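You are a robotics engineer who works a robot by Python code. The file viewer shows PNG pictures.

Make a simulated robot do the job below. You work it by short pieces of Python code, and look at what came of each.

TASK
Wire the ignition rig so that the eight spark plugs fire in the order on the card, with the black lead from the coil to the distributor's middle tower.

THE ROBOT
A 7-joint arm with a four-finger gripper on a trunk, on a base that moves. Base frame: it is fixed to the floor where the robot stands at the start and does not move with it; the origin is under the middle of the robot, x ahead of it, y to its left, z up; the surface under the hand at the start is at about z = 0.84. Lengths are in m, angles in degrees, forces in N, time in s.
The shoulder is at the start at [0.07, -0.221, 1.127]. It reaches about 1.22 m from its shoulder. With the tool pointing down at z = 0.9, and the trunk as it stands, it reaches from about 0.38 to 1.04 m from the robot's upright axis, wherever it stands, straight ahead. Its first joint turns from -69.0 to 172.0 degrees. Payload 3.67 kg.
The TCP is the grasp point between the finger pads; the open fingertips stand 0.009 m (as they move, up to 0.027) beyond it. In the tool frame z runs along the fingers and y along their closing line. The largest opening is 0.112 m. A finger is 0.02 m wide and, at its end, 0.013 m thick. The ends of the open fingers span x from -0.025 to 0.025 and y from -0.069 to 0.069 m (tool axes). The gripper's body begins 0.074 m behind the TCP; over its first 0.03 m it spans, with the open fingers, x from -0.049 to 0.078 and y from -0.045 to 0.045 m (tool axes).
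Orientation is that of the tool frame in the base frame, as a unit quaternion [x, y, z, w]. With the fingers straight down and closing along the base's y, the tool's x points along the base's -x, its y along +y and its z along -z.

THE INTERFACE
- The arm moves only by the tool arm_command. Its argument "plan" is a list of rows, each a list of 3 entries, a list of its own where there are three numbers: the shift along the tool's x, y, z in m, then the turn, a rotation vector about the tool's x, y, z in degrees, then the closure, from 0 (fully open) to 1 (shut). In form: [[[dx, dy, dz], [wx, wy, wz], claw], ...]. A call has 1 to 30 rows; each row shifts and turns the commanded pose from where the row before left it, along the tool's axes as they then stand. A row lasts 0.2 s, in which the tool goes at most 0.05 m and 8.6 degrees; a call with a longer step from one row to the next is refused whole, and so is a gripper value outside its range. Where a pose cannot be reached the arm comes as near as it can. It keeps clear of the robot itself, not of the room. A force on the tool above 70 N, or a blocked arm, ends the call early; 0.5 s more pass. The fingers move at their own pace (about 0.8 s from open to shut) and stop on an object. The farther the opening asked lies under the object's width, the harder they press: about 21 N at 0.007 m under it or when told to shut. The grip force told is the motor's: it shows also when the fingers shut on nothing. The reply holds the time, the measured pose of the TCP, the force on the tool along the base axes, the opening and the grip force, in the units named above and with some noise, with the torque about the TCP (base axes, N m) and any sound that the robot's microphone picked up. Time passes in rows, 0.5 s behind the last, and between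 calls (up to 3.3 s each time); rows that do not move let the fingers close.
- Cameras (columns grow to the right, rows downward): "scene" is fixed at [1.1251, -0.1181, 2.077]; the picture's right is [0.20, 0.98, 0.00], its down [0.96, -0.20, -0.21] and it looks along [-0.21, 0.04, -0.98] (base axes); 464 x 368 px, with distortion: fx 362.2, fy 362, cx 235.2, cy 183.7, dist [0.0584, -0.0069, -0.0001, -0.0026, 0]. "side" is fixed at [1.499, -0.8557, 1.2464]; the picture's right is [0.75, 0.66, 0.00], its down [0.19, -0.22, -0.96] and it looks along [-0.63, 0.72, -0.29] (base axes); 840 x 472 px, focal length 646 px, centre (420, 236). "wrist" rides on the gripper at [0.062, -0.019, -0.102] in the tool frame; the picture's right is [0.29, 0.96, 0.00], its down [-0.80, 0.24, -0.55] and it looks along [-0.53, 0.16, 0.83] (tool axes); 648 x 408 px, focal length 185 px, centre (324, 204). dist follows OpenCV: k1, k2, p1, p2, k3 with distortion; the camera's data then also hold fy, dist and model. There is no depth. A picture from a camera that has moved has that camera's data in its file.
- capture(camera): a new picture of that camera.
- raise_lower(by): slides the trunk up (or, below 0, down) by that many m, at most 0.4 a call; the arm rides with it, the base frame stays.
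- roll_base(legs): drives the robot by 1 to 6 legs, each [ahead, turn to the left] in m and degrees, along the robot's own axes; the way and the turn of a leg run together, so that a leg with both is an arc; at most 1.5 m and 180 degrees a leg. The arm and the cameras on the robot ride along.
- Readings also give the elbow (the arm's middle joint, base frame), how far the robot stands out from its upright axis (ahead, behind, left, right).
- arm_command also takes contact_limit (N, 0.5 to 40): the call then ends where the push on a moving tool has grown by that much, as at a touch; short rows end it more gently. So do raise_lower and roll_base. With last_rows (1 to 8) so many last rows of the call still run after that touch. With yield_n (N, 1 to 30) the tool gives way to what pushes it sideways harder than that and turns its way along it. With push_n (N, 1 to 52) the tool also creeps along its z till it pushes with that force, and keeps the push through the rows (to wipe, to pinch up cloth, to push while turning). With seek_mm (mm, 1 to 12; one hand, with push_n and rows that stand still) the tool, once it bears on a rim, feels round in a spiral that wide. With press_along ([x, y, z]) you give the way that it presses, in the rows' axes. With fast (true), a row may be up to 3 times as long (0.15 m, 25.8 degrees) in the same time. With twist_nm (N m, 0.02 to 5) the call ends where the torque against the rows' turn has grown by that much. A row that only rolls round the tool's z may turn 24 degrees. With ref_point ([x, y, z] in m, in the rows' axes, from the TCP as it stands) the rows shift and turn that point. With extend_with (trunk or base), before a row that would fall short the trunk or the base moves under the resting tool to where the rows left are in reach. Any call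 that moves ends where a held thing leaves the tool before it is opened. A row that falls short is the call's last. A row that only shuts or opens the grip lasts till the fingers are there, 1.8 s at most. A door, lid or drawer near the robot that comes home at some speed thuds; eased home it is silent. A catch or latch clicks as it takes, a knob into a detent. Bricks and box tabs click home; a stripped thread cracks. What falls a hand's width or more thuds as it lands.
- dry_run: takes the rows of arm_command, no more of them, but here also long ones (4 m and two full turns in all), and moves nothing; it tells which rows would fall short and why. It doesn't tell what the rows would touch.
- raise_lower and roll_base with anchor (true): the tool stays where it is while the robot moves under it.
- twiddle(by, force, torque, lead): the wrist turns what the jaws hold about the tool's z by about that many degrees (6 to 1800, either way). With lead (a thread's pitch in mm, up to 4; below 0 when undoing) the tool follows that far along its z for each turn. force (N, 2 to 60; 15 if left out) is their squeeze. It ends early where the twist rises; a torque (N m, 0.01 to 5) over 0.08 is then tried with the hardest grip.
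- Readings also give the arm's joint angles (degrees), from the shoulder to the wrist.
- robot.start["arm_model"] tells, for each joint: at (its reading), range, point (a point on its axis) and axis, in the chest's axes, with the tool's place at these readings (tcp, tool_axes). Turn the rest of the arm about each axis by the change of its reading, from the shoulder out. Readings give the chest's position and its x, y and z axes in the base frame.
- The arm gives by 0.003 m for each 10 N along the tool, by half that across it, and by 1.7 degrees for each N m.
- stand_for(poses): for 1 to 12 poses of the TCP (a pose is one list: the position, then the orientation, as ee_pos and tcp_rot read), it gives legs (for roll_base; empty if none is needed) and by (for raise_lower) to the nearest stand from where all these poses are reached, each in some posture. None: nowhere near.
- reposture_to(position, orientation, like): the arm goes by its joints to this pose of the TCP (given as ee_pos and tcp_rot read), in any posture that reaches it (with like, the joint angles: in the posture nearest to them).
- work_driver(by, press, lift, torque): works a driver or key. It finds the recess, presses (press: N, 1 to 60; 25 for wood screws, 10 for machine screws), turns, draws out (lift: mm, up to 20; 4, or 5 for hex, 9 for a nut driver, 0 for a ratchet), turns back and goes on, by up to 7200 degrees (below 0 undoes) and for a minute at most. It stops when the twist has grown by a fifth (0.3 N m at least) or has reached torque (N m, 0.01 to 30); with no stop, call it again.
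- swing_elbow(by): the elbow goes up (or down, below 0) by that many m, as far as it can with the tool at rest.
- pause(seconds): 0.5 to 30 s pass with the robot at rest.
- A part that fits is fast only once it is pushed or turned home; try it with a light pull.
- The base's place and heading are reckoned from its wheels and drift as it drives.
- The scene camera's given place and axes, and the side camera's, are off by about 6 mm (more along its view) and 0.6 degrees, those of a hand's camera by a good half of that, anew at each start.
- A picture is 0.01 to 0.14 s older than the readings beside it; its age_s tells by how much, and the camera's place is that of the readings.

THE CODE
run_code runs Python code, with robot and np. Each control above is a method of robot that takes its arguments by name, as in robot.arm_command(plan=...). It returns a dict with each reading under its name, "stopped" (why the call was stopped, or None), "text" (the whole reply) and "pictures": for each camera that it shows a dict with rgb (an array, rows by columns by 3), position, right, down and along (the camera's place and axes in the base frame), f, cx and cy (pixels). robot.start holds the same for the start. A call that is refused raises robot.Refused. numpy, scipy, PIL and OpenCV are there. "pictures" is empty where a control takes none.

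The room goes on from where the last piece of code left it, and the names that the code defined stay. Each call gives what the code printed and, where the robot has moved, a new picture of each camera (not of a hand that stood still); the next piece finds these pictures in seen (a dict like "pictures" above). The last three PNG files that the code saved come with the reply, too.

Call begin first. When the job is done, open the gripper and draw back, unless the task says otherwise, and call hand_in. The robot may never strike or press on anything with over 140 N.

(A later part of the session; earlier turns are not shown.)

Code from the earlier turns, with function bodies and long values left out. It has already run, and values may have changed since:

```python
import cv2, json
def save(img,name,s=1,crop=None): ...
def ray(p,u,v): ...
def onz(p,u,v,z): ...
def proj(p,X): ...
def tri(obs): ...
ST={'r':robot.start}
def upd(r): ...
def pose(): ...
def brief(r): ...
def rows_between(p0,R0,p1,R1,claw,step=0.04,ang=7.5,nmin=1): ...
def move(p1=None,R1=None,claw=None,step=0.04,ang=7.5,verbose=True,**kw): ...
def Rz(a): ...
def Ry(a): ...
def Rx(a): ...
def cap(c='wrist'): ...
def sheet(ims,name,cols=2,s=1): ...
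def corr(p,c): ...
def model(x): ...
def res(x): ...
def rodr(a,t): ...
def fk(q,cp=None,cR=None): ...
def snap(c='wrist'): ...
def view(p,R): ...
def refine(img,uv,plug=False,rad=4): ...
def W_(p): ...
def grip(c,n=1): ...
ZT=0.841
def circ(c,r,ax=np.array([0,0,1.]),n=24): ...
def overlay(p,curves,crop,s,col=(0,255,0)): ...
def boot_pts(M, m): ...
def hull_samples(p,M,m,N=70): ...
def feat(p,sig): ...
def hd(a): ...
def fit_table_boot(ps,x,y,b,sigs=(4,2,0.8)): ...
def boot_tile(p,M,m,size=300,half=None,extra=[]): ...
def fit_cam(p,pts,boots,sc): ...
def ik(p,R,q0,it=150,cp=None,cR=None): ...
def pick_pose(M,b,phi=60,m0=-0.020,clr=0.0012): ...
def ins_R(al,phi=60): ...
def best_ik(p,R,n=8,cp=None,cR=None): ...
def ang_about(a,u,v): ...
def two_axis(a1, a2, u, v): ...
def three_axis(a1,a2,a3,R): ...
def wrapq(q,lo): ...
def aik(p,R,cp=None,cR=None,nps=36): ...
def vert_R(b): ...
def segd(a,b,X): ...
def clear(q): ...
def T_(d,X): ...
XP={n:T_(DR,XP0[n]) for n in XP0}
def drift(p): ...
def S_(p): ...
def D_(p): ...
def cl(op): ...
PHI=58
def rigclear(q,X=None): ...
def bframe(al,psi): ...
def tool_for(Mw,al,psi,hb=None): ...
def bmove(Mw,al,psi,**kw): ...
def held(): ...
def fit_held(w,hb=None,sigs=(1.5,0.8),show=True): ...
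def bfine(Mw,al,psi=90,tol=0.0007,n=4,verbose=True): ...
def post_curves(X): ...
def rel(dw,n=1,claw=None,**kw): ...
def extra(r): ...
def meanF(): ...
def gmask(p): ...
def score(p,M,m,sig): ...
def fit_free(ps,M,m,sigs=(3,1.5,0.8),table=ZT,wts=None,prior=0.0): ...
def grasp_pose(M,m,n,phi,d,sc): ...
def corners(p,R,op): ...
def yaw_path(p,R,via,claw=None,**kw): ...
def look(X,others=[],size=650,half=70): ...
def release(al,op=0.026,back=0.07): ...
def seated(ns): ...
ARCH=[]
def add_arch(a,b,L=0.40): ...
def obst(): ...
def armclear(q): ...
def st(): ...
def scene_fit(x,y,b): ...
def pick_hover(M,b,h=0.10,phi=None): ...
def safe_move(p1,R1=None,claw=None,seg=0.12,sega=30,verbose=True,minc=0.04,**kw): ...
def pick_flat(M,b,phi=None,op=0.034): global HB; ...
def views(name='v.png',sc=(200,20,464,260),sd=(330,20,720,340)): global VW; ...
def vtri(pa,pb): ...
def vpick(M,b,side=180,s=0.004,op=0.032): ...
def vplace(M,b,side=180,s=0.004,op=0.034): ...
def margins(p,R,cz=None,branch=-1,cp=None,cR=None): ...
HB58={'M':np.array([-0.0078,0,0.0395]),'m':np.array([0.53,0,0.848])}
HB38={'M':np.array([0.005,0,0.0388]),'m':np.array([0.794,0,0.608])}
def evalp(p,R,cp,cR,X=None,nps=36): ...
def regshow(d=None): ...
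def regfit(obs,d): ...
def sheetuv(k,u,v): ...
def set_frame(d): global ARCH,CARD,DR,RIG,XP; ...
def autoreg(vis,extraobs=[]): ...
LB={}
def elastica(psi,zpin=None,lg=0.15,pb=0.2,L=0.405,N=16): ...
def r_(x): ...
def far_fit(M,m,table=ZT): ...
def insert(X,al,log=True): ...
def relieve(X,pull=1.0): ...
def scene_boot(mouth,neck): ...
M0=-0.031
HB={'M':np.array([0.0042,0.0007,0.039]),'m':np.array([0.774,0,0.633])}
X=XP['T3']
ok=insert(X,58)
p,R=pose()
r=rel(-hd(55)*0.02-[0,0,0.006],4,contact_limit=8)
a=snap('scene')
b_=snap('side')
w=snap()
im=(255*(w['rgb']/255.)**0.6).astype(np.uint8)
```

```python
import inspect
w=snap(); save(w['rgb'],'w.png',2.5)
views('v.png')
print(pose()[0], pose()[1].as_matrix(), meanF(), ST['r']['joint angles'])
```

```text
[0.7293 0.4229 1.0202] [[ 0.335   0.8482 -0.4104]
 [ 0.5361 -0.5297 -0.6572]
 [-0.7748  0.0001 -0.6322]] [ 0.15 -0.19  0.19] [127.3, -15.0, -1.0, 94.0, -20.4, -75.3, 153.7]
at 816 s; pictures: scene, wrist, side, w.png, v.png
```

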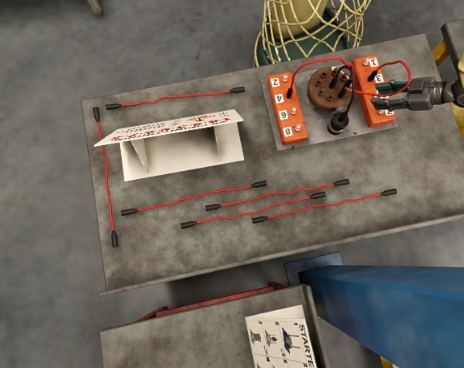

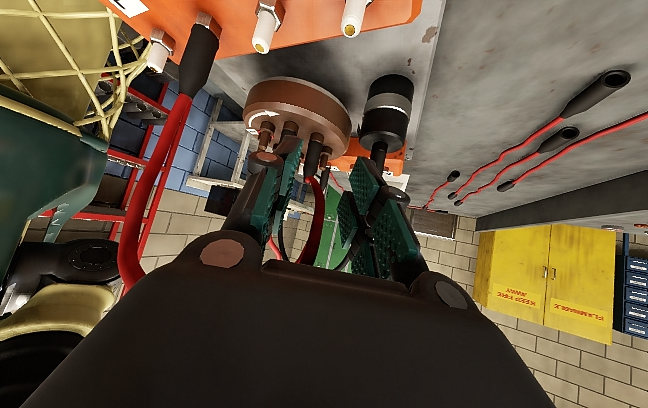

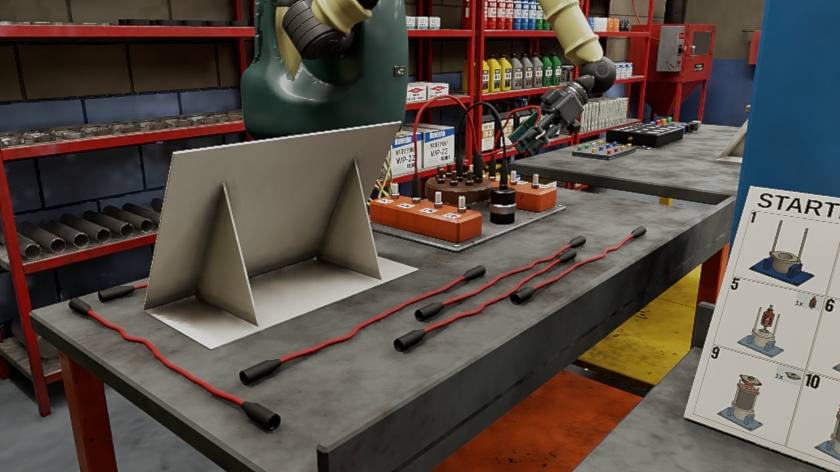

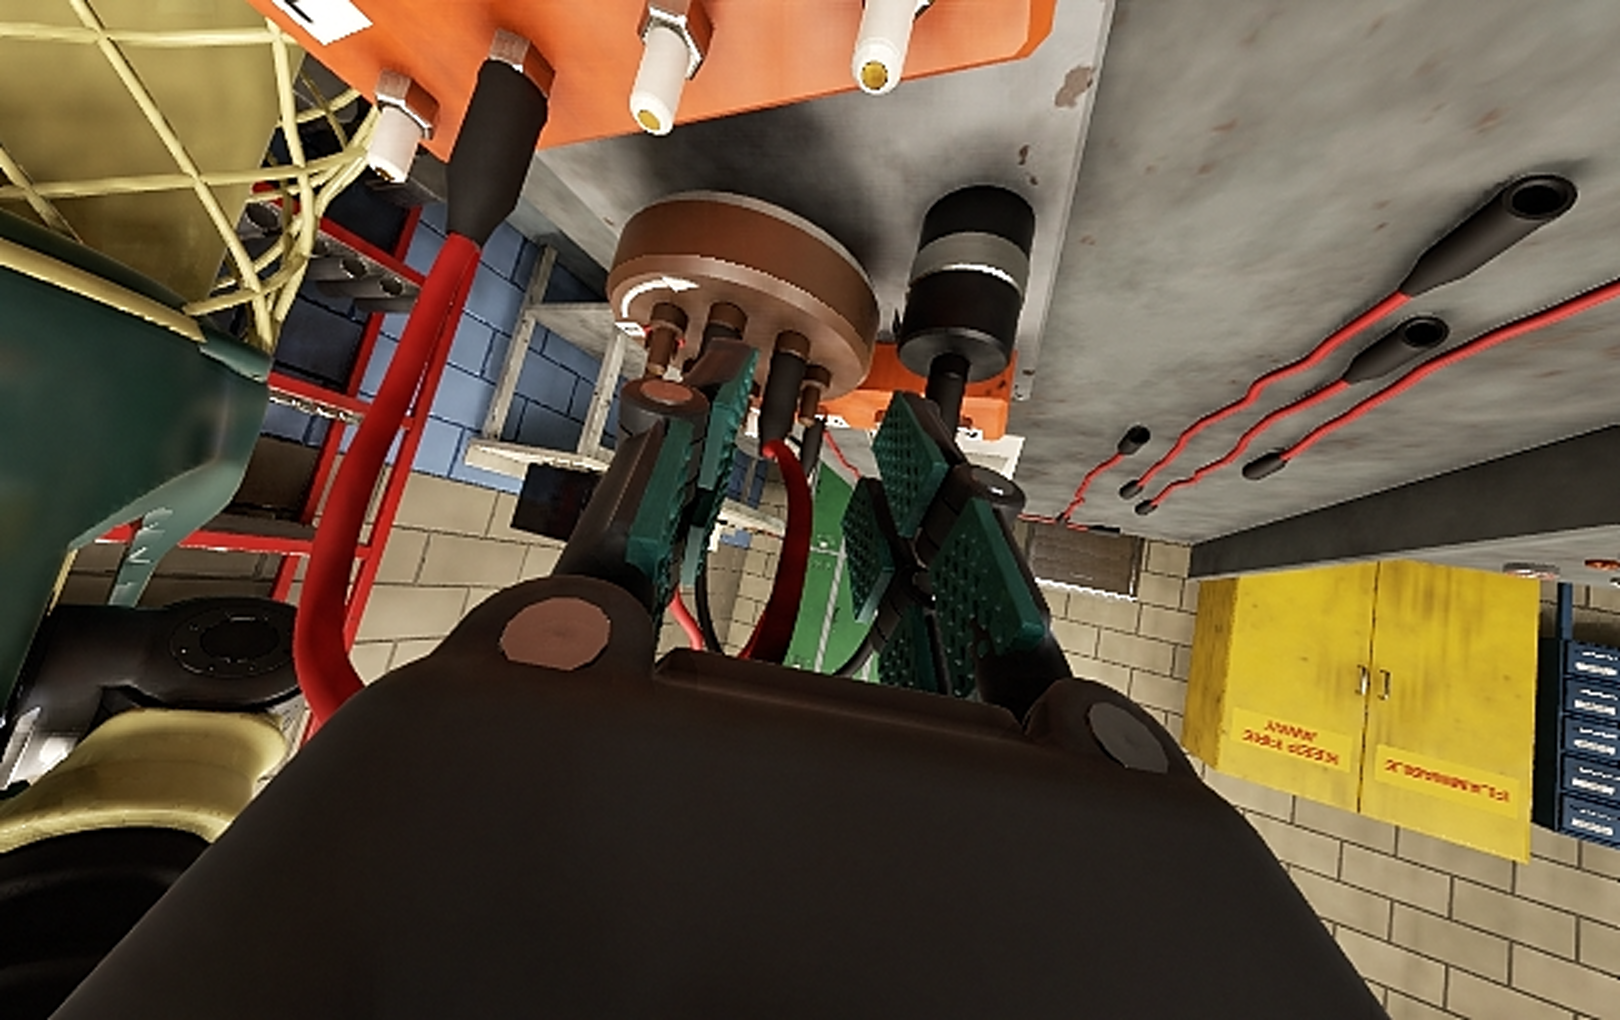

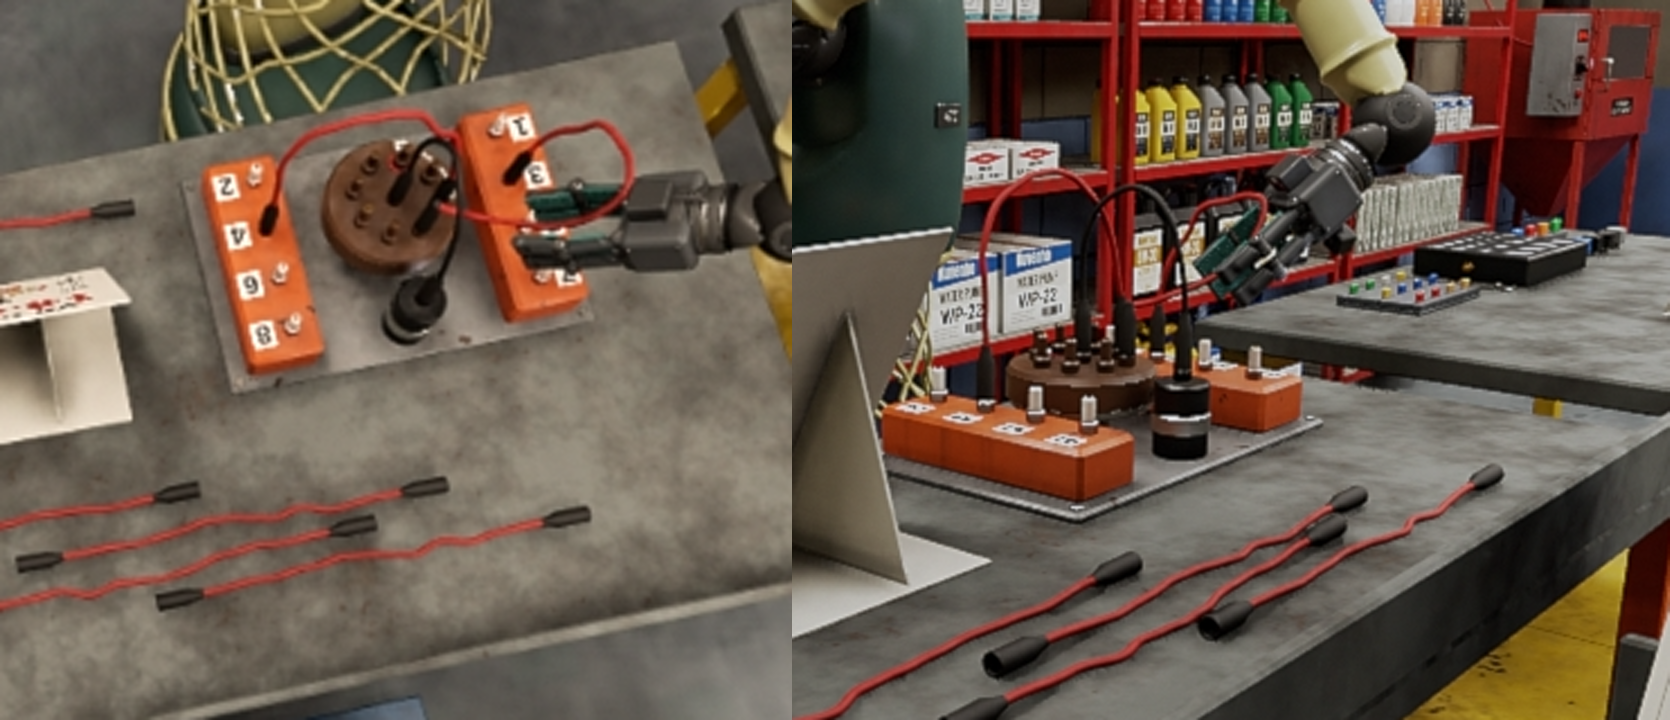

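```python
a,b,_,_,_=VW
ia=cv2.resize(np.ascontiguousarray(a['rgb'][50:130,335:445]),None,fx=7.5,fy=7.5,interpolation=cv2.INTER_CUBIC)
ib=cv2.resize(np.ascontiguousarray(b['rgb'][65:175,465:605]),None,fx=6,fy=6,interpolation=cv2.INTER_CUBIC)
sheet([ia,ib],'z.png',2)
print(vtri((622,192),(1262,205)))
p,R=pose()
Xc=p+R.apply([-0.03,-0.03,-0.07]); print(Xc)
for phi in [45,55,65,75,85]:
    R1=ins_R(58,phi); p1=Xc-R1.apply([-0.03,-0.03,-0.07])
    q,e,pts=ik(p1,R1,ST['r']['joint angles']); print(phi,p1,np.round(q),round(e,4))
```

```text
(array([0.7273, 0.4708, 1.0803]), [0.0007, 0.0007])
[0.7225 0.4687 1.0877]
45 [0.733  0.4288 1.017 ] [129. -14.   0.  95. -19. -71. 154.] 0.0
55 [0.7397 0.4396 1.0131] [131. -11.   2.  98. -18. -62. 154.] 0.0001
65 [0.7467 0.4508 1.0116] [134.  -7.   4. 100. -17. -54. 153.] 0.0
75 [0.7537 0.462  1.0123] [136.  -4.   6. 103. -16. -45. 152.] 0.0001
85 [0.7606 0.473  1.0153] [138.   1.   7. 106. -15. -36. 151.] 0.0
at 816 s; pictures: z.png
```

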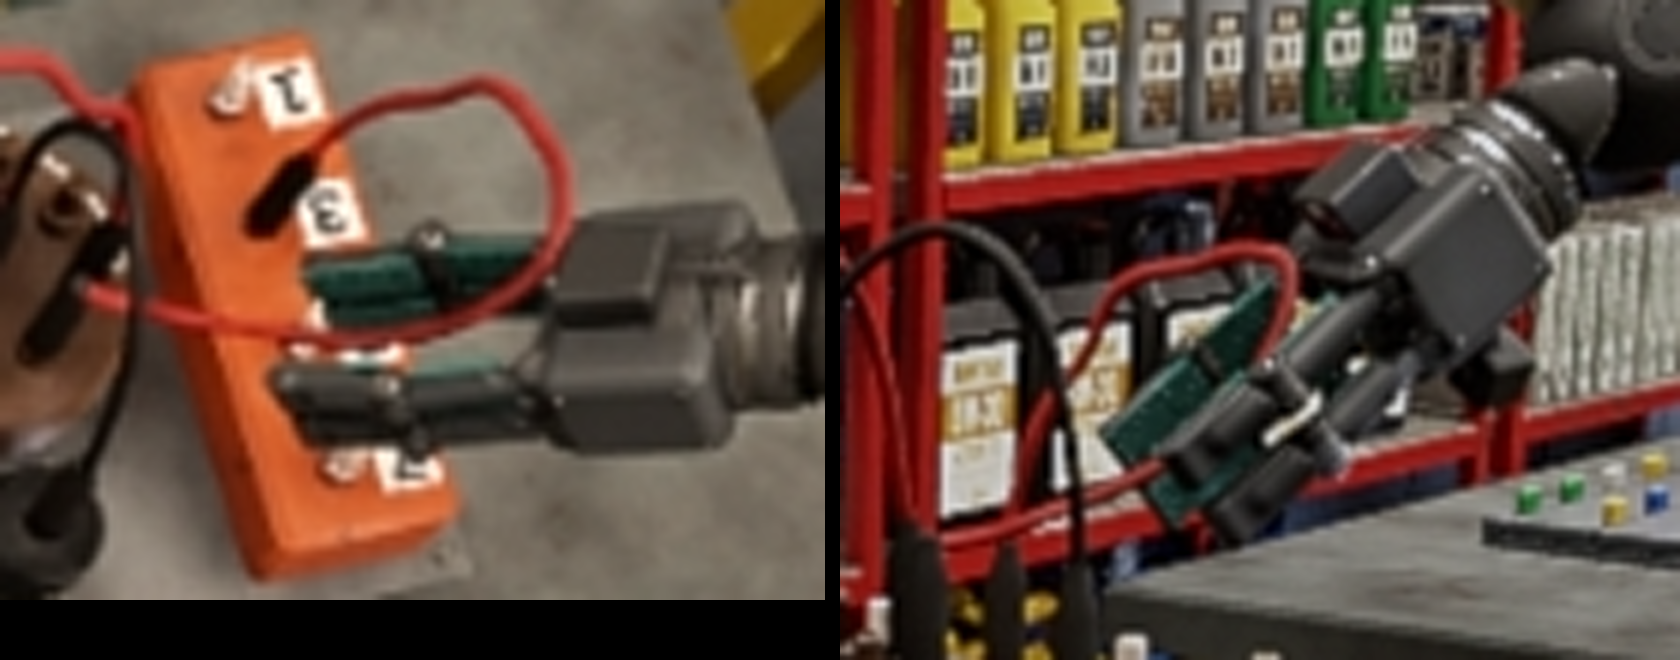

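```python
Xc0=Xc.copy()
for phi in [50,62,75]:
    R1=ins_R(58,phi); p1=Xc0-hd(58)*0.004-R1.apply([-0.03,-0.03,-0.07])
    r=move(p1,R1,step=0.008,ang=3,contact_limit=3)
    if r['stopped']: print(r['text']); break
print(meanF())
a=S_(snap('scene')); b=D_(snap('side'))
def zoom():
    a=S_(snap('scene')); b=D_(snap('side'))
    ia=cv2.resize(np.ascontiguousarray(a['rgb'][40:140,335:445]),None,fx=7.5,fy=7.5,interpolation=cv2.INTER_CUBIC)
    ib=cv2.resize(np.ascontiguousarray(b['rgb'][65:190,465:605]),None,fx=6,fy=6,interpolation=cv2.INTER_CUBIC)
    sheet([ia,ib],'z.png',2)
zoom()
```

```text
t=817.0 pos=[0.7342, 0.4302, 1.0161] F=[0.6, 0.2, 0.1] T=[-0.01, -0.01, 0.0] op=0.0396 gf=0.1 stop=None err [ 0.  -0.6  1.3] 0.27
t=818.3 pos=[0.7408, 0.4445, 1.0118] F=[1.7, 0.7, 0.2] T=[0.02, 0.03, -0.03] op=0.0396 gf=0.1 stop=None err [-1.7  0.5 -0. ] 0.52
t=819.7 pos=[0.751, 0.4573, 1.0113] F=[0.3, 0.1, -0.2] T=[-0.02, 0.02, -0.05] op=0.0396 gf=0.0 stop=None err [-0.6 -1.3 -1. ] 0.06
[-0.43  0.13  0.27]
at 822 s; pictures: scene, wrist, side, z.png
```

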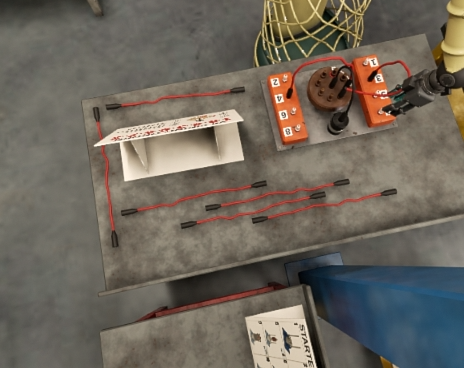

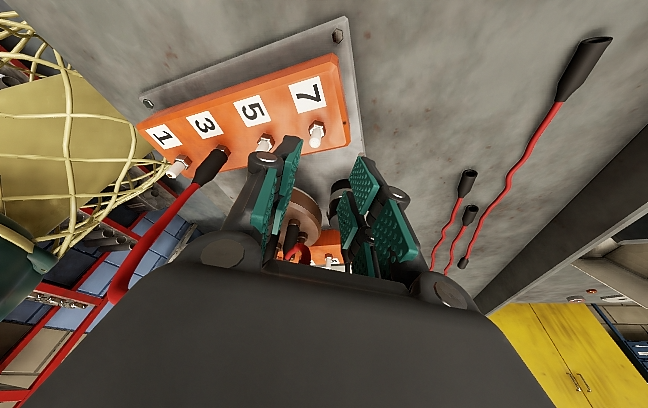

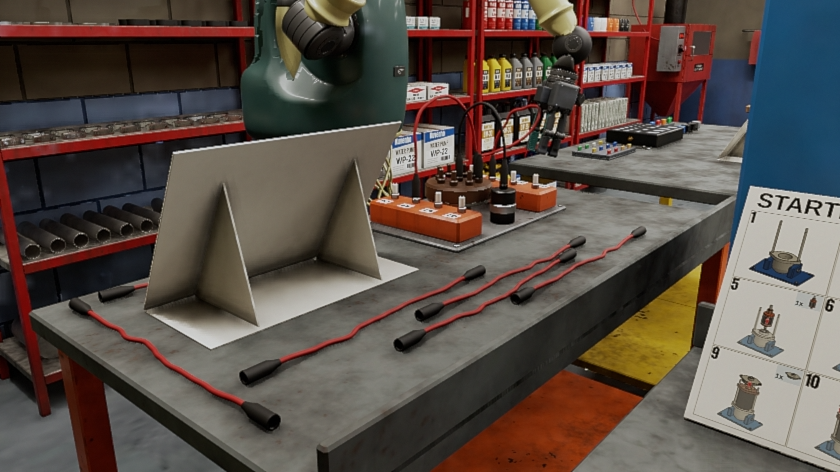

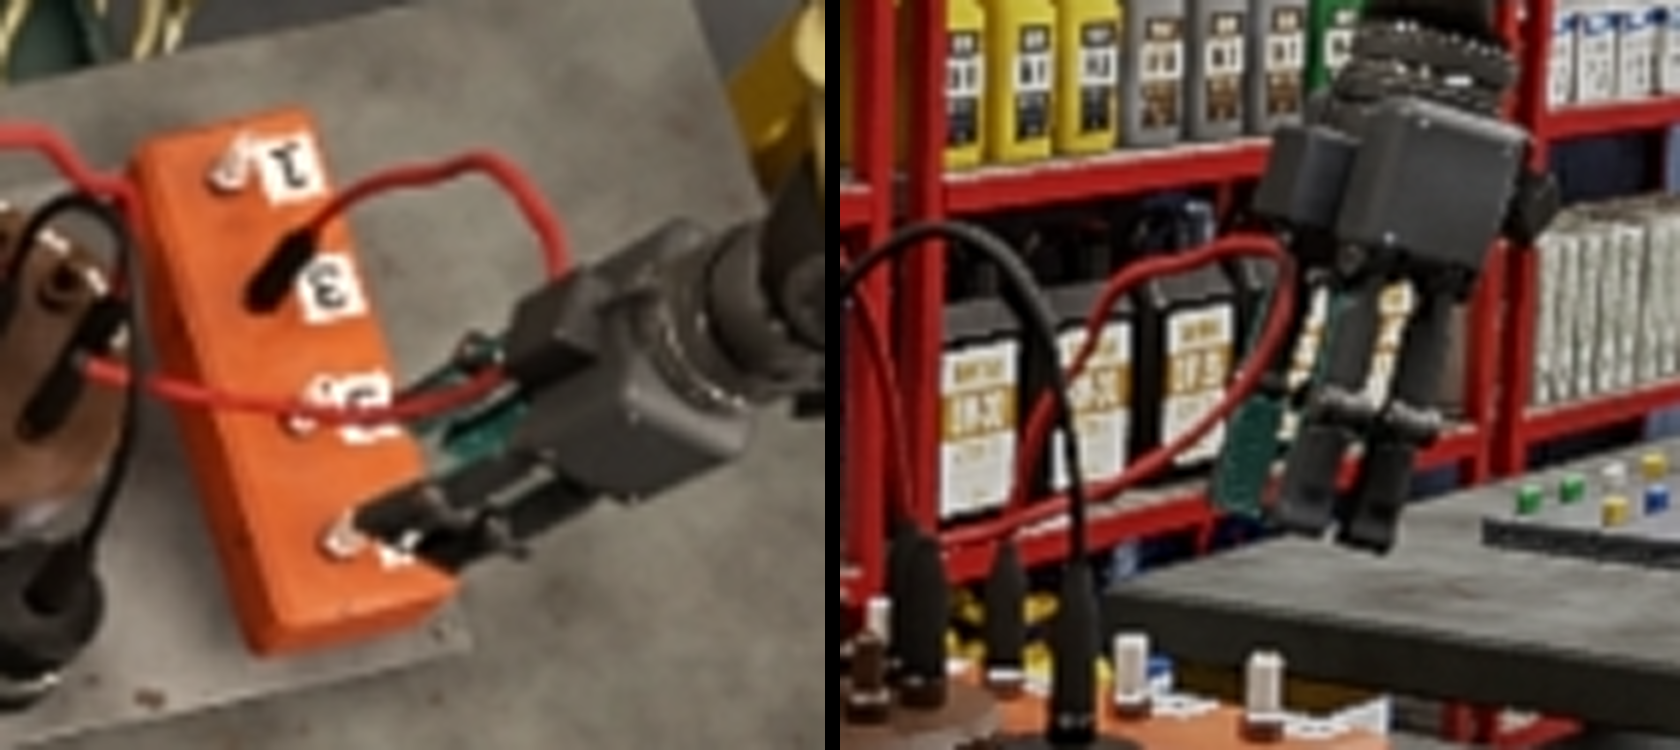

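```python
for i in range(3):
    p,R=pose()
    r=move(p+hd(58)*0.02,R,step=0.005,contact_limit=2.5)
    if r['stopped']: print(r['text']); break
print(meanF()); zoom()
```

```text
t=823.5 pos=[0.763, 0.4758, 1.0105] F=[1.1, 0.4, -0.5] T=[0.0, 0.01, 0.0] op=0.0396 gf=0.2 stop=None err [ 0.5  1.1 -2.6] 0.0
t=824.7 pos=[0.7748, 0.4933, 1.0128] F=[0.4, 0.3, 0.3] T=[0.0, 0.01, 0.02] op=0.0396 gf=0.0 stop=None err [1.2 0.5 2.3] 0.11
t=825.9 pos=[0.7822, 0.5082, 1.0134] F=[0.3, -0.3, 1.0] T=[0.02, 0.0, 0.02] op=0.0396 gf=0.1 stop=None err [-3.2 -2.1  0.6] 0.11
[ 0.25 -0.17 -0.06]
at 827 s; pictures: scene, wrist, side, z.png
```

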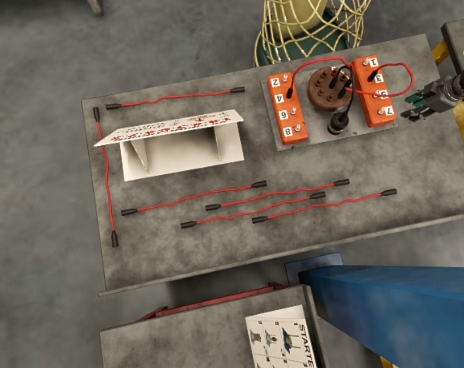

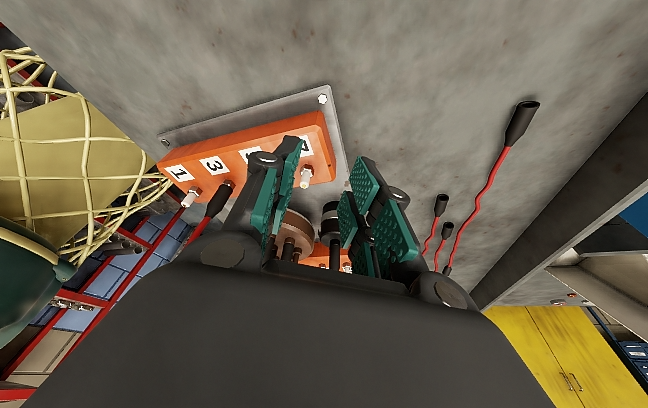

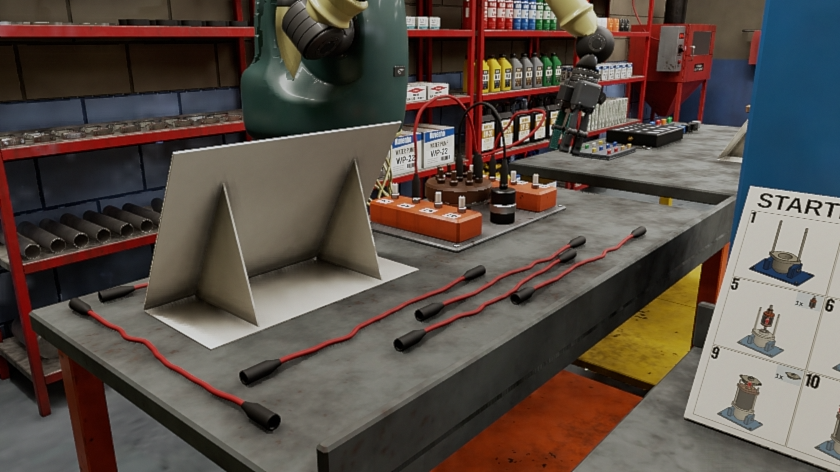

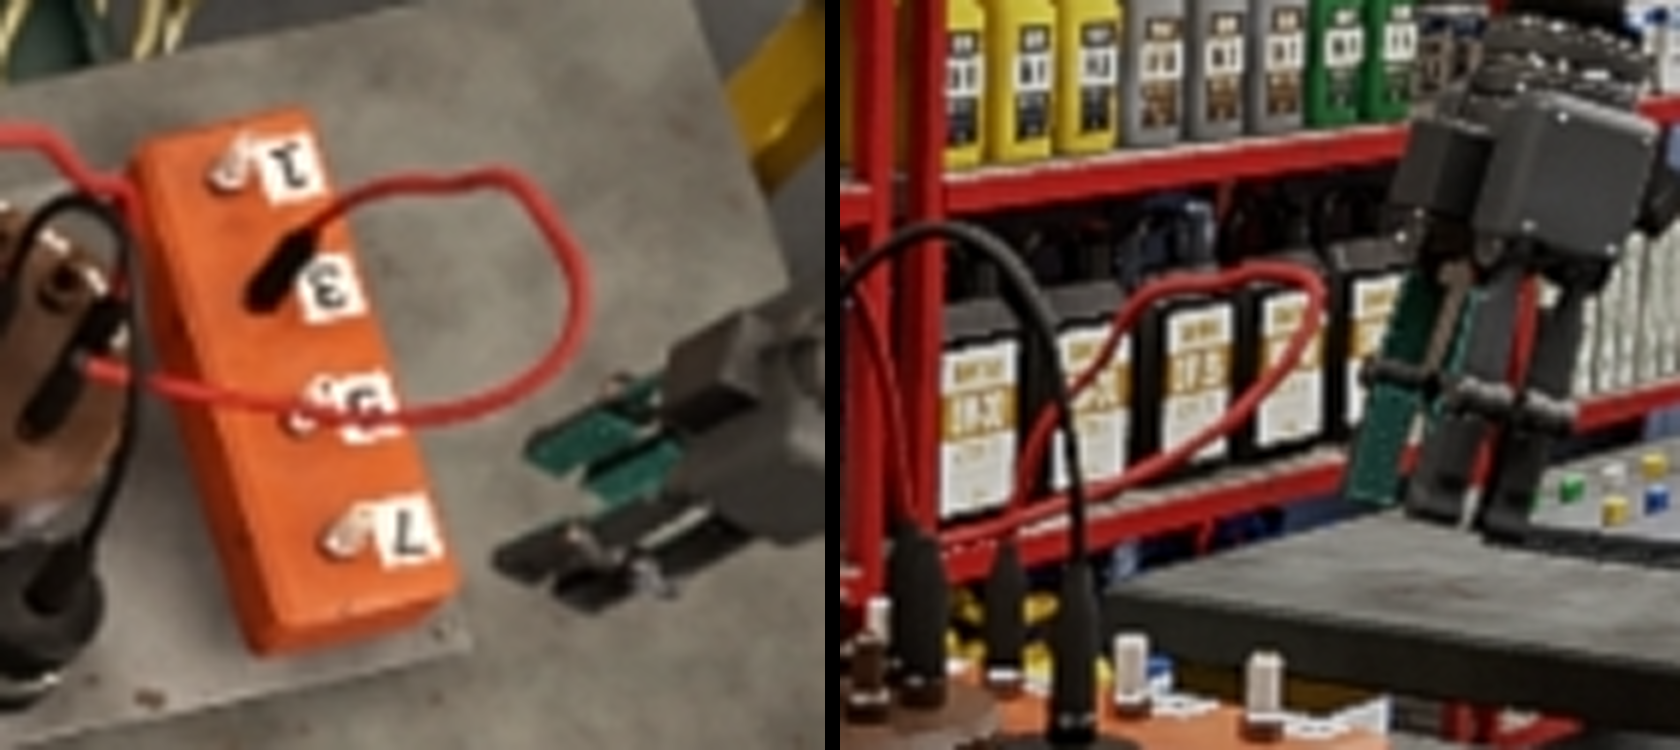

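```python
a=S_(snap('scene')); b=D_(snap('side'))
def dens(P,n=12):
    P=np.array(P,float); return np.concatenate([np.linspace(P[i],P[i+1],n,endpoint=False) for i in range(len(P)-1)]+[P[-1:]])
def curve3(a,PA,b,PB):
    # monotone matching by dynamic programming on ray distance
    A=dens(PA,4); B=dens(PB,8)
    X=np.zeros((len(A),len(B),3)); E=np.zeros((len(A),len(B)))
    for i,u in enumerate(A):
        for j,v in enumerate(B):
            x,e=tri([(a,*u),(b,*v)]); X[i,j]=x; E[i,j]=max(e)
    D=np.zeros_like(E); D[0]=E[0]+np.arange(len(B))*0.001; bk=np.zeros(E.shape,int)
    for i in range(1,len(A)):
        for j in range(len(B)):
            lo=max(0,j-7); c=D[i-1,lo:j+1]+0.02*np.linalg.norm(X[i-1,lo:j+1]-X[i,j],axis=1)**2/0.007; k=np.argmin(c); D[i,j]=c[k]+E[i,j]; bk[i,j]=lo+k
    j=np.argmin(D[-1]+np.arange(len(B))[::-1]*0.001); out=[]
    for i in range(len(A)-1,-1,-1): out.append(np.r_[X[i,j],E[i,j]]); j=bk[i,j]
    return np.array(out[::-1])
PA=np.array([(85,365),(150,385),(220,400),(300,413),(380,420),(450,412),(510,395),(555,362),(582,300),(575,255),(540,205),(500,178),(450,182),(400,182),(350,200),(315,230)])/7.5+[335,40]-0.5
PB=(np.array([(935,540),(1000,525),(1080,500),(1150,470),(1220,425),(1270,380),(1305,335),(1318,305),(1305,280),(1270,270),(1210,280),(1160,285),(1130,310),(1095,370),(1050,415),(1025,480),(1012,540)])-[840,0])/6+[465,65]-0.5
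L3=curve3(a,PA,b,PB); print(L3[::3]); print(np.linalg.norm(np.diff(L3[:,:3],axis=0),axis=1).sum())
print({k:np.round(v,4) for k,v in XP.items()}, len(ARCH))
p,R=pose(); safe_move(p+[0.02,0.0,0.0],ins_R(45,55))
seated(['T3','P3'])
```

```text
[[0.6605 0.3316 0.9895 0.0006]
 [0.6726 0.3481 0.9929 0.0003]
 [0.6859 0.3653 0.9984 0.0001]
 [0.6992 0.3834 1.0053 0.0006]
 [0.7114 0.4023 1.0129 0.0003]
 [0.724  0.4192 1.0251 0.0005]
 [0.7328 0.4347 1.0372 0.0005]
 [0.7402 0.4475 1.0516 0.0003]
 [0.743  0.4598 1.0628 0.0001]
 [0.7375 0.4737 1.0668 0.0001]
 [0.7289 0.4806 1.0795 0.0004]
 [0.7124 0.4899 1.0804 0.0002]
 [0.6968 0.4936 1.0784 0.0005]
 [0.6776 0.4915 1.0744 0.0001]
 [0.6634 0.4854 1.0724 0.0006]
 [0.6476 0.4831 1.0581 0.0002]
 [0.635  0.4814 1.036  0.    ]
 [0.6243 0.4745 1.022  0.0004]
 [0.6145 0.4706 1.0002 0.    ]
 [0.6069 0.4693 0.974  0.0009]
 [0.6114 0.4591 0.9665 0.0011]]
0.4160815719268979
{'C': array([0.6189, 0.3096, 0.9604]), 'K': array([0.7424, 0.3086, 0.9586]), 'T0': array([0.5757, 0.3282, 0.9604]), 'T1': array([0.6015, 0.3533, 0.9604]), 'T2': array([0.6375, 0.3528, 0.9604]), 'T3': array([0.6626, 0.327 , 0.9604]), 'T4': array([0.6621, 0.2911, 0.9604]), 'T5': array([0.6363, 0.266 , 0.9604]), 'T6': array([0.6004, 0.2664, 0.9604]), 'T7': array([0.5752, 0.2922, 0.9604]), 'P1': array([0.5528, 0.456 , 0.9343]), 'P2': array([0.5485, 0.1657, 0.9343]), 'P3': array([0.615 , 0.455 , 0.9343]), 'P4': array([0.6106, 0.1648, 0.9343]), 'P5': array([0.6771, 0.4541, 0.9343]), 'P6': array([0.6728, 0.1638, 0.9343]), 'P7': array([0.7393, 0.4532, 0.9343]), 'P8': array([0.7349, 0.1629, 0.9343])} 3
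t=829.7 pos=[0.8005, 0.5084, 1.0139] F=[0.2, 0.0, 0.3] op=0.0396 err [-1.8  0.3  0.5] q [124 -11   3  81 -11 -75 161] card 0.52 rig 0.19
at 831 s; pictures: scene, wrist, side, s.png
```

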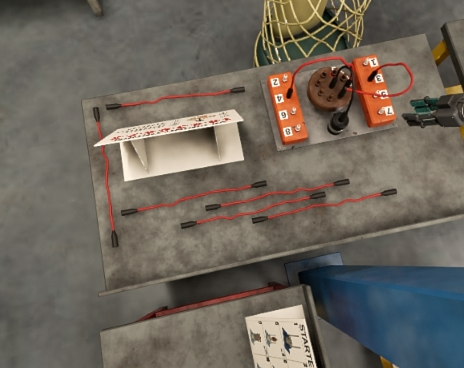

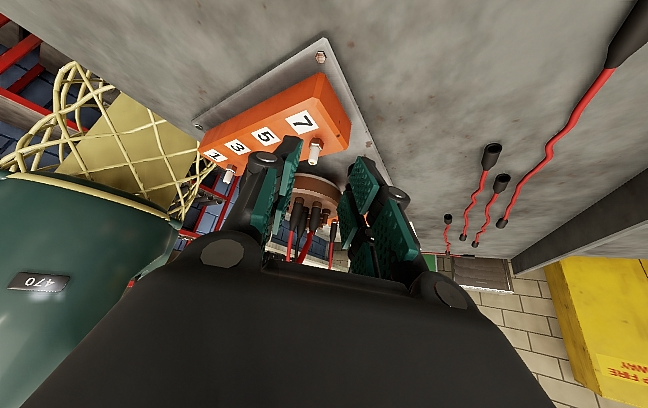

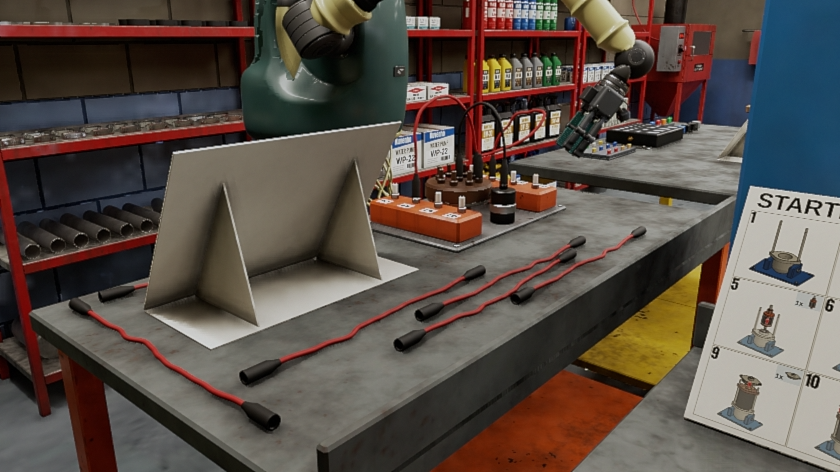

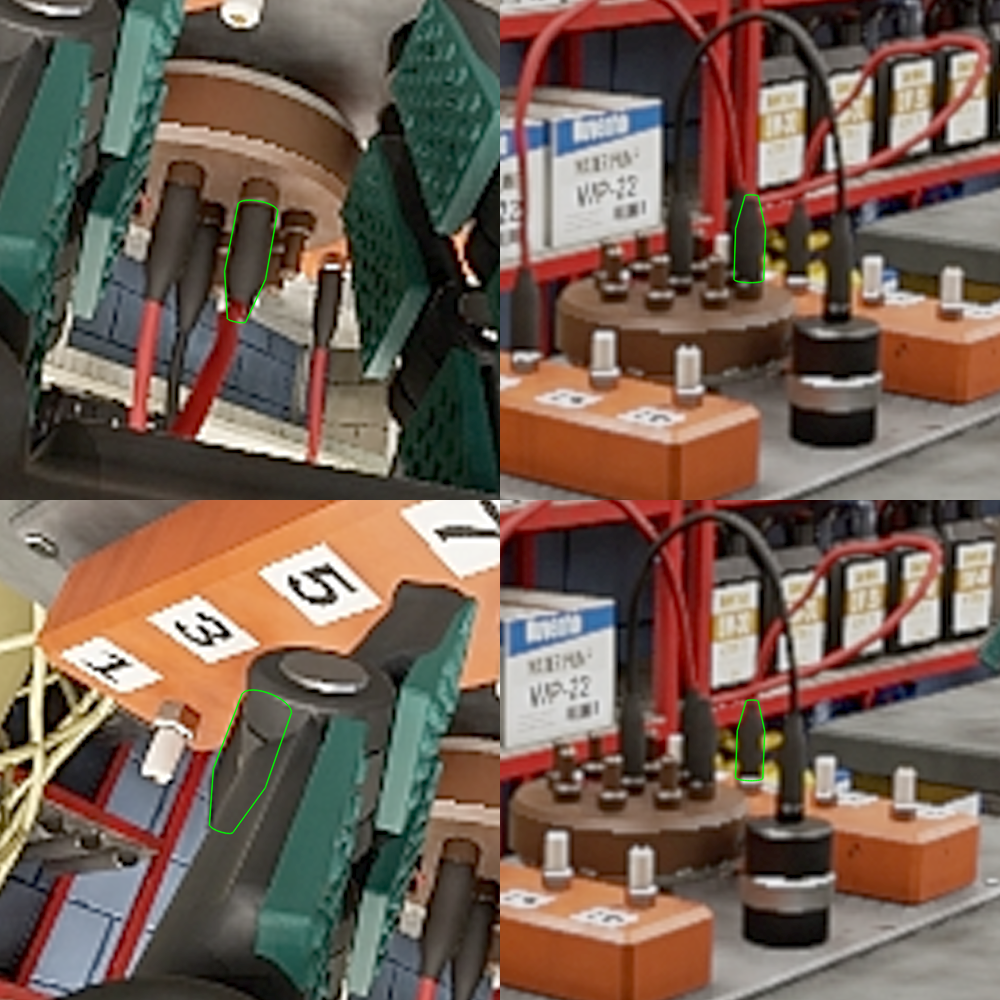

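```python
ARCH[2]=L3[:,:3].copy()
print(LB,PHI,M0,HB58,HB38)
for al in [50,60,70,90]:
    p,R=tool_for(XP['P5'],al,90,HB58); print(al,p,margins(p,R,1.265))
```

```text
{'F0': (array([ 1.0005, -0.0548,  0.8505]), np.float64(-92.30341118720702)), 'G0': (array([ 1.0175, -0.1635,  0.8505]), np.float64(-93.57019917985889)), 'D0': (array([ 0.9238, -0.2001,  0.8505]), np.float64(-92.9167795636007)), 'E0': (array([ 0.9645, -0.2925,  0.8505]), np.float64(-90.73890346720592))} 58 -0.031 {'M': array([-0.0078,  0.    ,  0.0395]), 'm': array([0.53 , 0.   , 0.848])} {'M': array([0.005 , 0.    , 0.0388]), 'm': array([0.794, 0.   , 0.608])}
50 [0.6948 0.4752 0.9637] (np.float64(16.8), [99, 33, 65, 101, -72, -98, -155], np.float64(1.32))
60 [0.6909 0.478  0.9637] (np.float64(11.2), [95, 34, 70, 103, -79, -103, -161], np.float64(1.29))
70 [0.6865 0.48   0.9637] (np.float64(12.0), [131, -11, 10, 106, -28, -52, 159], np.float64(1.57))
90 [0.6771 0.4816 0.9637] (np.float64(13.3), [133, -9, 15, 112, -47, -48, 159], np.float64(1.59))
at 831 s; pictures: none, as the robot has not moved
```

```python
M0=-0.021
safe_move([0.90,0.50,1.08],vert_R(90),claw=cl(0.034))
M,b=LB['F0'][0].copy(),LB['F0'][1]
pk,Rk=pick_pose(M,b,58,M0)
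yaw_path([0.98,0.10,1.08],Rk,[vert_R(150),vert_R(-150)])
M,b=pick_hover(M,b,0.10)
```

```text
t=833.1 pos=[0.8965, 0.5023, 1.0802] F=[0.3, -0.7, 0.6] op=0.0336 err [-3.5  2.3  0.2] q [132   9  16  86 -24 -50 121] card 0.48 rig 0.16 
t=844.0 pos=[0.9789, 0.1001, 1.0792] F=[0.2, 0.0, 0.2] op=0.0336 err [-1.1  0.1 -0.8] q [120  24  15  72 -85 -84 -48] card 0.25 rig 0.2 
t=846.9 pos=[1.0017, -0.0278, 0.979] F=[0.0, 0.1, -0.2] op=0.0336 err [-0.  -3.1  1.7] q [109  30  12  61 -88 -75 -52] card 0.17 rig 0.18 
hover fit [ 1.0011 -0.0529  0.8505] -90.5 0.71
at pick: q [100.  28.  13.  56. -89. -71. -49.] e 0.0001 card 0.141 rig 0.121
at 847 s; pictures: scene, wrist, side, a.png
```

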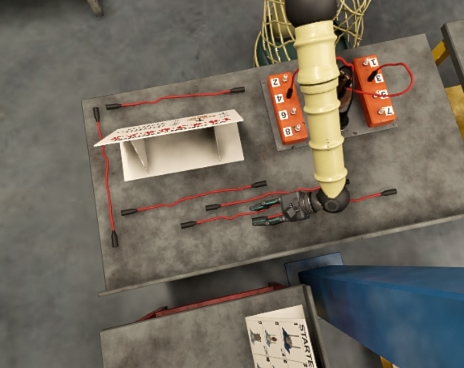

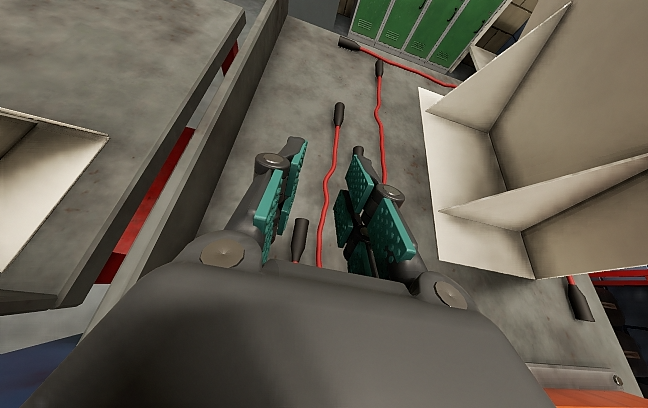

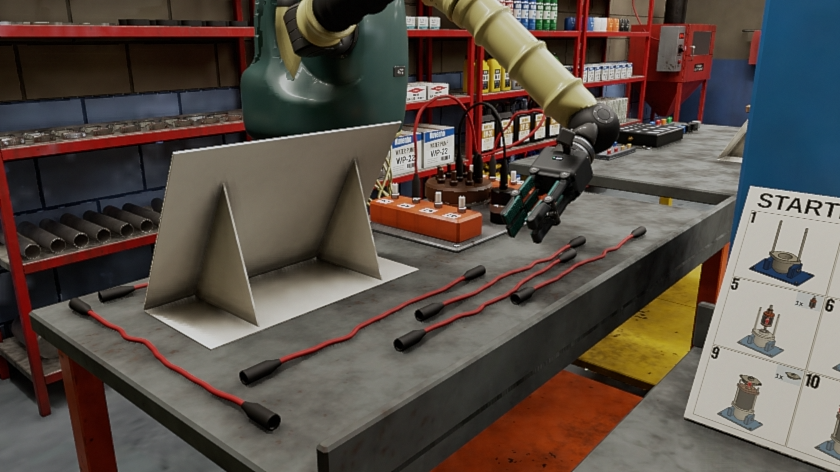

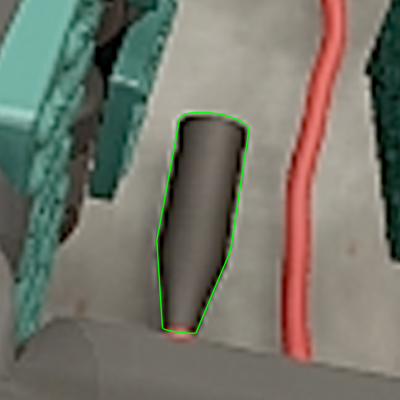

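```python
w=W_(snap())
def redpts(w,c,rad=0.06,z=None):
    z=ZT+0.0035 if z is None else z
    im=w['rgb'].astype(int); m=(im[...,0]>im[...,1]*1.7+15)&(im[...,0]>im[...,2]*1.7+15)&(im[...,0]>90)&(np.abs(im[...,1]-im[...,2])<25)
    ys,xs=np.nonzero(m); P=np.array([onz(w,x,y,z) for x,y in zip(xs,ys)])
    return P[np.linalg.norm(P[:,:2]-np.array(c)[:2],axis=1)<rad]
def nearcable(w,M,b):
    P=redpts(w,M-hd(b)*0.025); s=(P-M)@hd(b); l=(P-M)@hd(b+90)
    for s0 in np.arange(0.01,-0.07,-0.01):
        k=(s<s0)&(s>s0-0.01); a=l[k&(l>0.008)]; c=l[k&(l<-0.008)]
        print(round(s0,2),'left',np.round(a.min()*1000,1) if len(a) else None,'right',np.round(c.max()*1000,1) if len(c) else None)
nearcable(w,M,b)
```

```text
0.01 left None right -23.8
0.0 left None right -22.3
-0.01 left None right -22.7
-0.02 left None right -23.9
-0.03 left None right -24.2
-0.04 left None right -26.3
-0.05 left None right -26.7
-0.06 left None right None
at 848 s; pictures: scene, wrist, side
```

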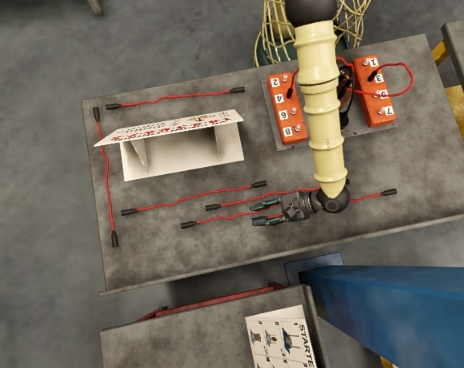

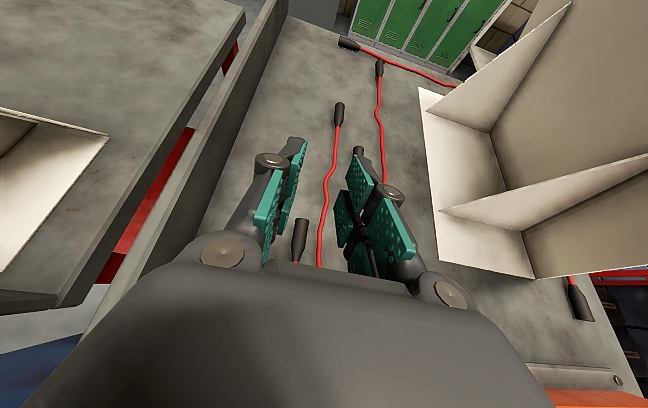

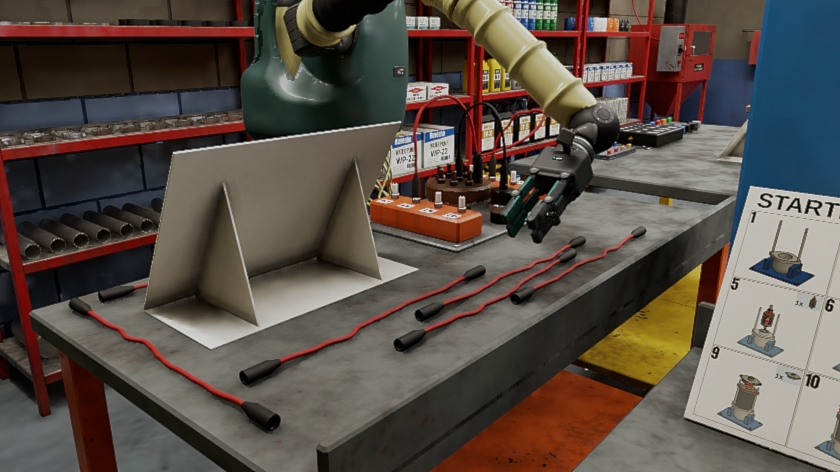

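```python
upd(robot.swing_elbow(by=0.1))
pk,Rk=pick_pose(M,b,58,M0,0.0085)
safe_move(pk+[0,0,0.025],Rk,claw=cl(0.028))
move(pk+[0,0,0.014],Rk,step=0.006,contact_limit=3.5)
move(pk,Rk,step=0.004,contact_limit=3.5)
grip(cl(0.021),2)
move(pk+hd(b+90)*0.017,Rk,step=0.004,contact_limit=3.5)
grip(cl(0.030),2)
p,R=pose(); move(p+[0,0,0.04],R,step=0.012)
M=M+hd(b+90)*0.016
w=W_(snap()); M,b,sc=fit_table_boot([w],M[0],M[1],b); print(M,b,sc); sheet([boot_tile(w,M,hd(b),450)],'a.png',1); nearcable(w,M,b)
```

```text
t=850.2 pos=[1.0038, -0.0244, 0.9097] F=[0.3, -0.2, 0.3] op=0.0276 err [ 2.4 -1.5  0.1] q [103  19  -6  58 -70 -61 -52] card 0.19 rig 0.13 
t=851.1 pos=[0.9997, -0.0221, 0.8994] F=[-0.4, -0.8, 0.7] T=[-0.03, 0.02, 0.0] op=0.0276 gf=0.0 stop=None err [-1.7  0.8  0.8] 0.35
t=852.9 pos=[1.0007, -0.0216, 0.8849] F=[0.1, -0.8, 0.2] T=[0.0, 0.0, 0.0] op=0.0276 gf=0.0 stop=None err [-0.7  1.3  0.3] 0.31
t=853.7 pos=[1.0012, -0.0218, 0.8853] F=[-0.3, -0.5, -0.3] T=[0.01, -0.01, 0.01] op=0.0208 gf=0.0 stop=None
t=855.1 pos=[1.0175, -0.0229, 0.8848] F=[0.1, -0.5, 0.7] T=[0.01, 0.05, 0.03] op=0.0208 gf=0.7 stop=None err [-0.9  0.1  0.2] 0.42
t=855.8 pos=[1.0177, -0.0225, 0.8845] F=[-0.3, -0.5, 0.9] T=[0.02, 0.01, 0.03] op=0.0294 gf=0.0 stop=None
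t=857.0 pos=[1.0168, -0.0228, 0.9238] F=[-0.1, 0.3, 0.4] T=[-0.04, -0.04, 0.02] op=0.0294 gf=0.1 stop=None err [-0.9 -0.3 -0.7] 0.0
[ 1.0194 -0.051   0.8505] -82.72411656709285 0.6448511470767678
0.01 left None right None
0.0 left None right None
-0.01 left None right None
-0.02 left None right None
-0.03 left None right None
-0.04 left None right -40.0
-0.05 left None right -39.7
-0.06 left None right -40.6
at 858 s; pictures: scene, wrist, side, a.png
```

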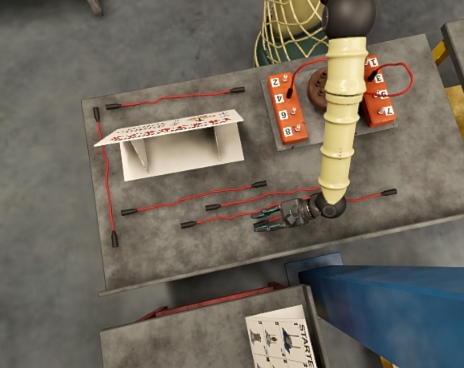

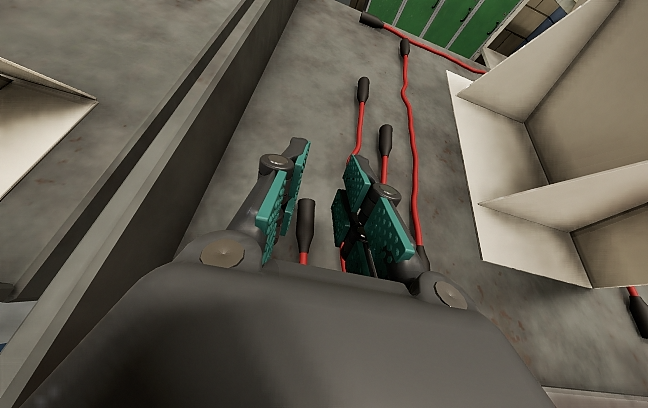

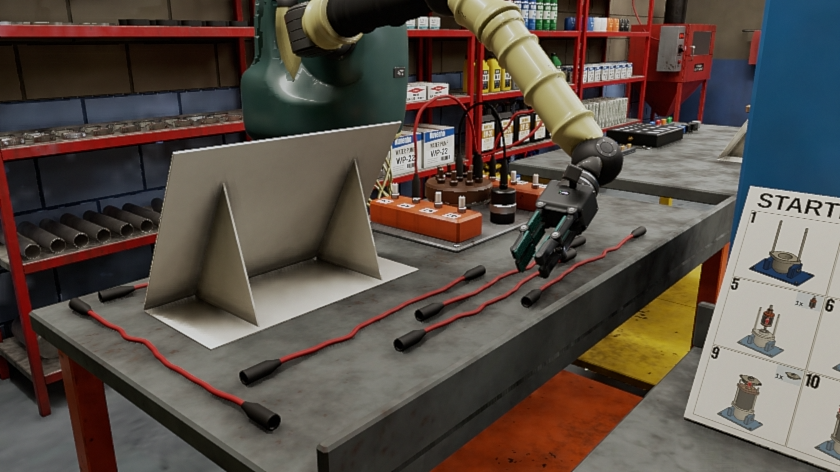

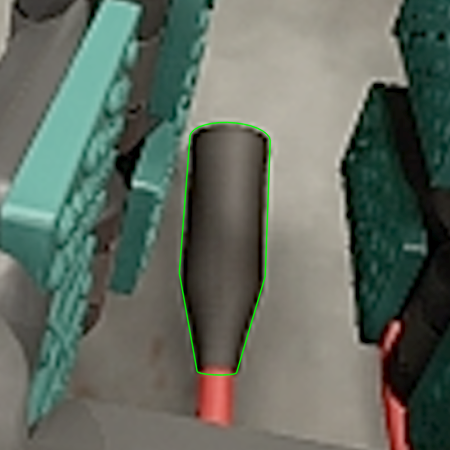

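```python
b3=pick_flat(M,b,58,op=0.032); print(b3, held())
```

```text
t=858.6 pos=[1.0158, -0.0194, 0.9043] F=[0.0, -0.4, -0.1] op=0.0316 err [0.2 1.7 1. ] q [104  18  -8  62 -76 -55 -51] card 0.19 rig 0.13 
[ 1.0195 -0.0526  0.8505] -82.6 0.58
t=860.4 pos=[1.016, -0.0234, 0.8861] F=[-0.5, -0.7, -1.1] T=[-0.02, 0.0, -0.01] op=0.0316 gf=0.0 stop=None err [ 0.3 -0.6  0.5] 0.39
t=861.3 pos=[1.0156, -0.0228, 0.8785] F=[0.2, 0.5, -0.5] T=[-0.01, -0.01, -0.03] op=0.0316 gf=0.0 stop=None err [-0.1 -0.   0.9] 0.19
corner 2.4
in tool [-0.0081  0.0008  0.0403] [ 0.5289 -0.0004  0.8487] 0.36
t=862.6 pos=[1.0152, -0.0234, 0.8783] F=[-0.3, -0.5, -0.3] T=[-0.03, 0.01, 0.0] op=0.0185 gf=20.6 stop=None
{'M': array([-0.0082,  0.0003,  0.0395]), 'm': array([0.5273, 0.    , 0.8497])}
t=864.3 pos=[1.0167, -0.0224, 0.9371] F=[-0.4, 0.4, -0.5] op=0.0185 err [ 1.5  1.  -1.2] q [108  18  -8  64 -75 -55 -52] card 0.19 rig 0.15 
held fit [-0.1023  0.4432  0.8171  1.2544 -0.4791] [-0.0078  0.0005  0.04  ] [ 0.5458 -0.0084  0.8379] 0.51
-82.39167298689739 (array([ 1.0197, -0.0519,  0.9091]), array([ 0.1301, -0.9915,  0.    ]))
at 865 s; pictures: scene, wrist, side, a.png
```

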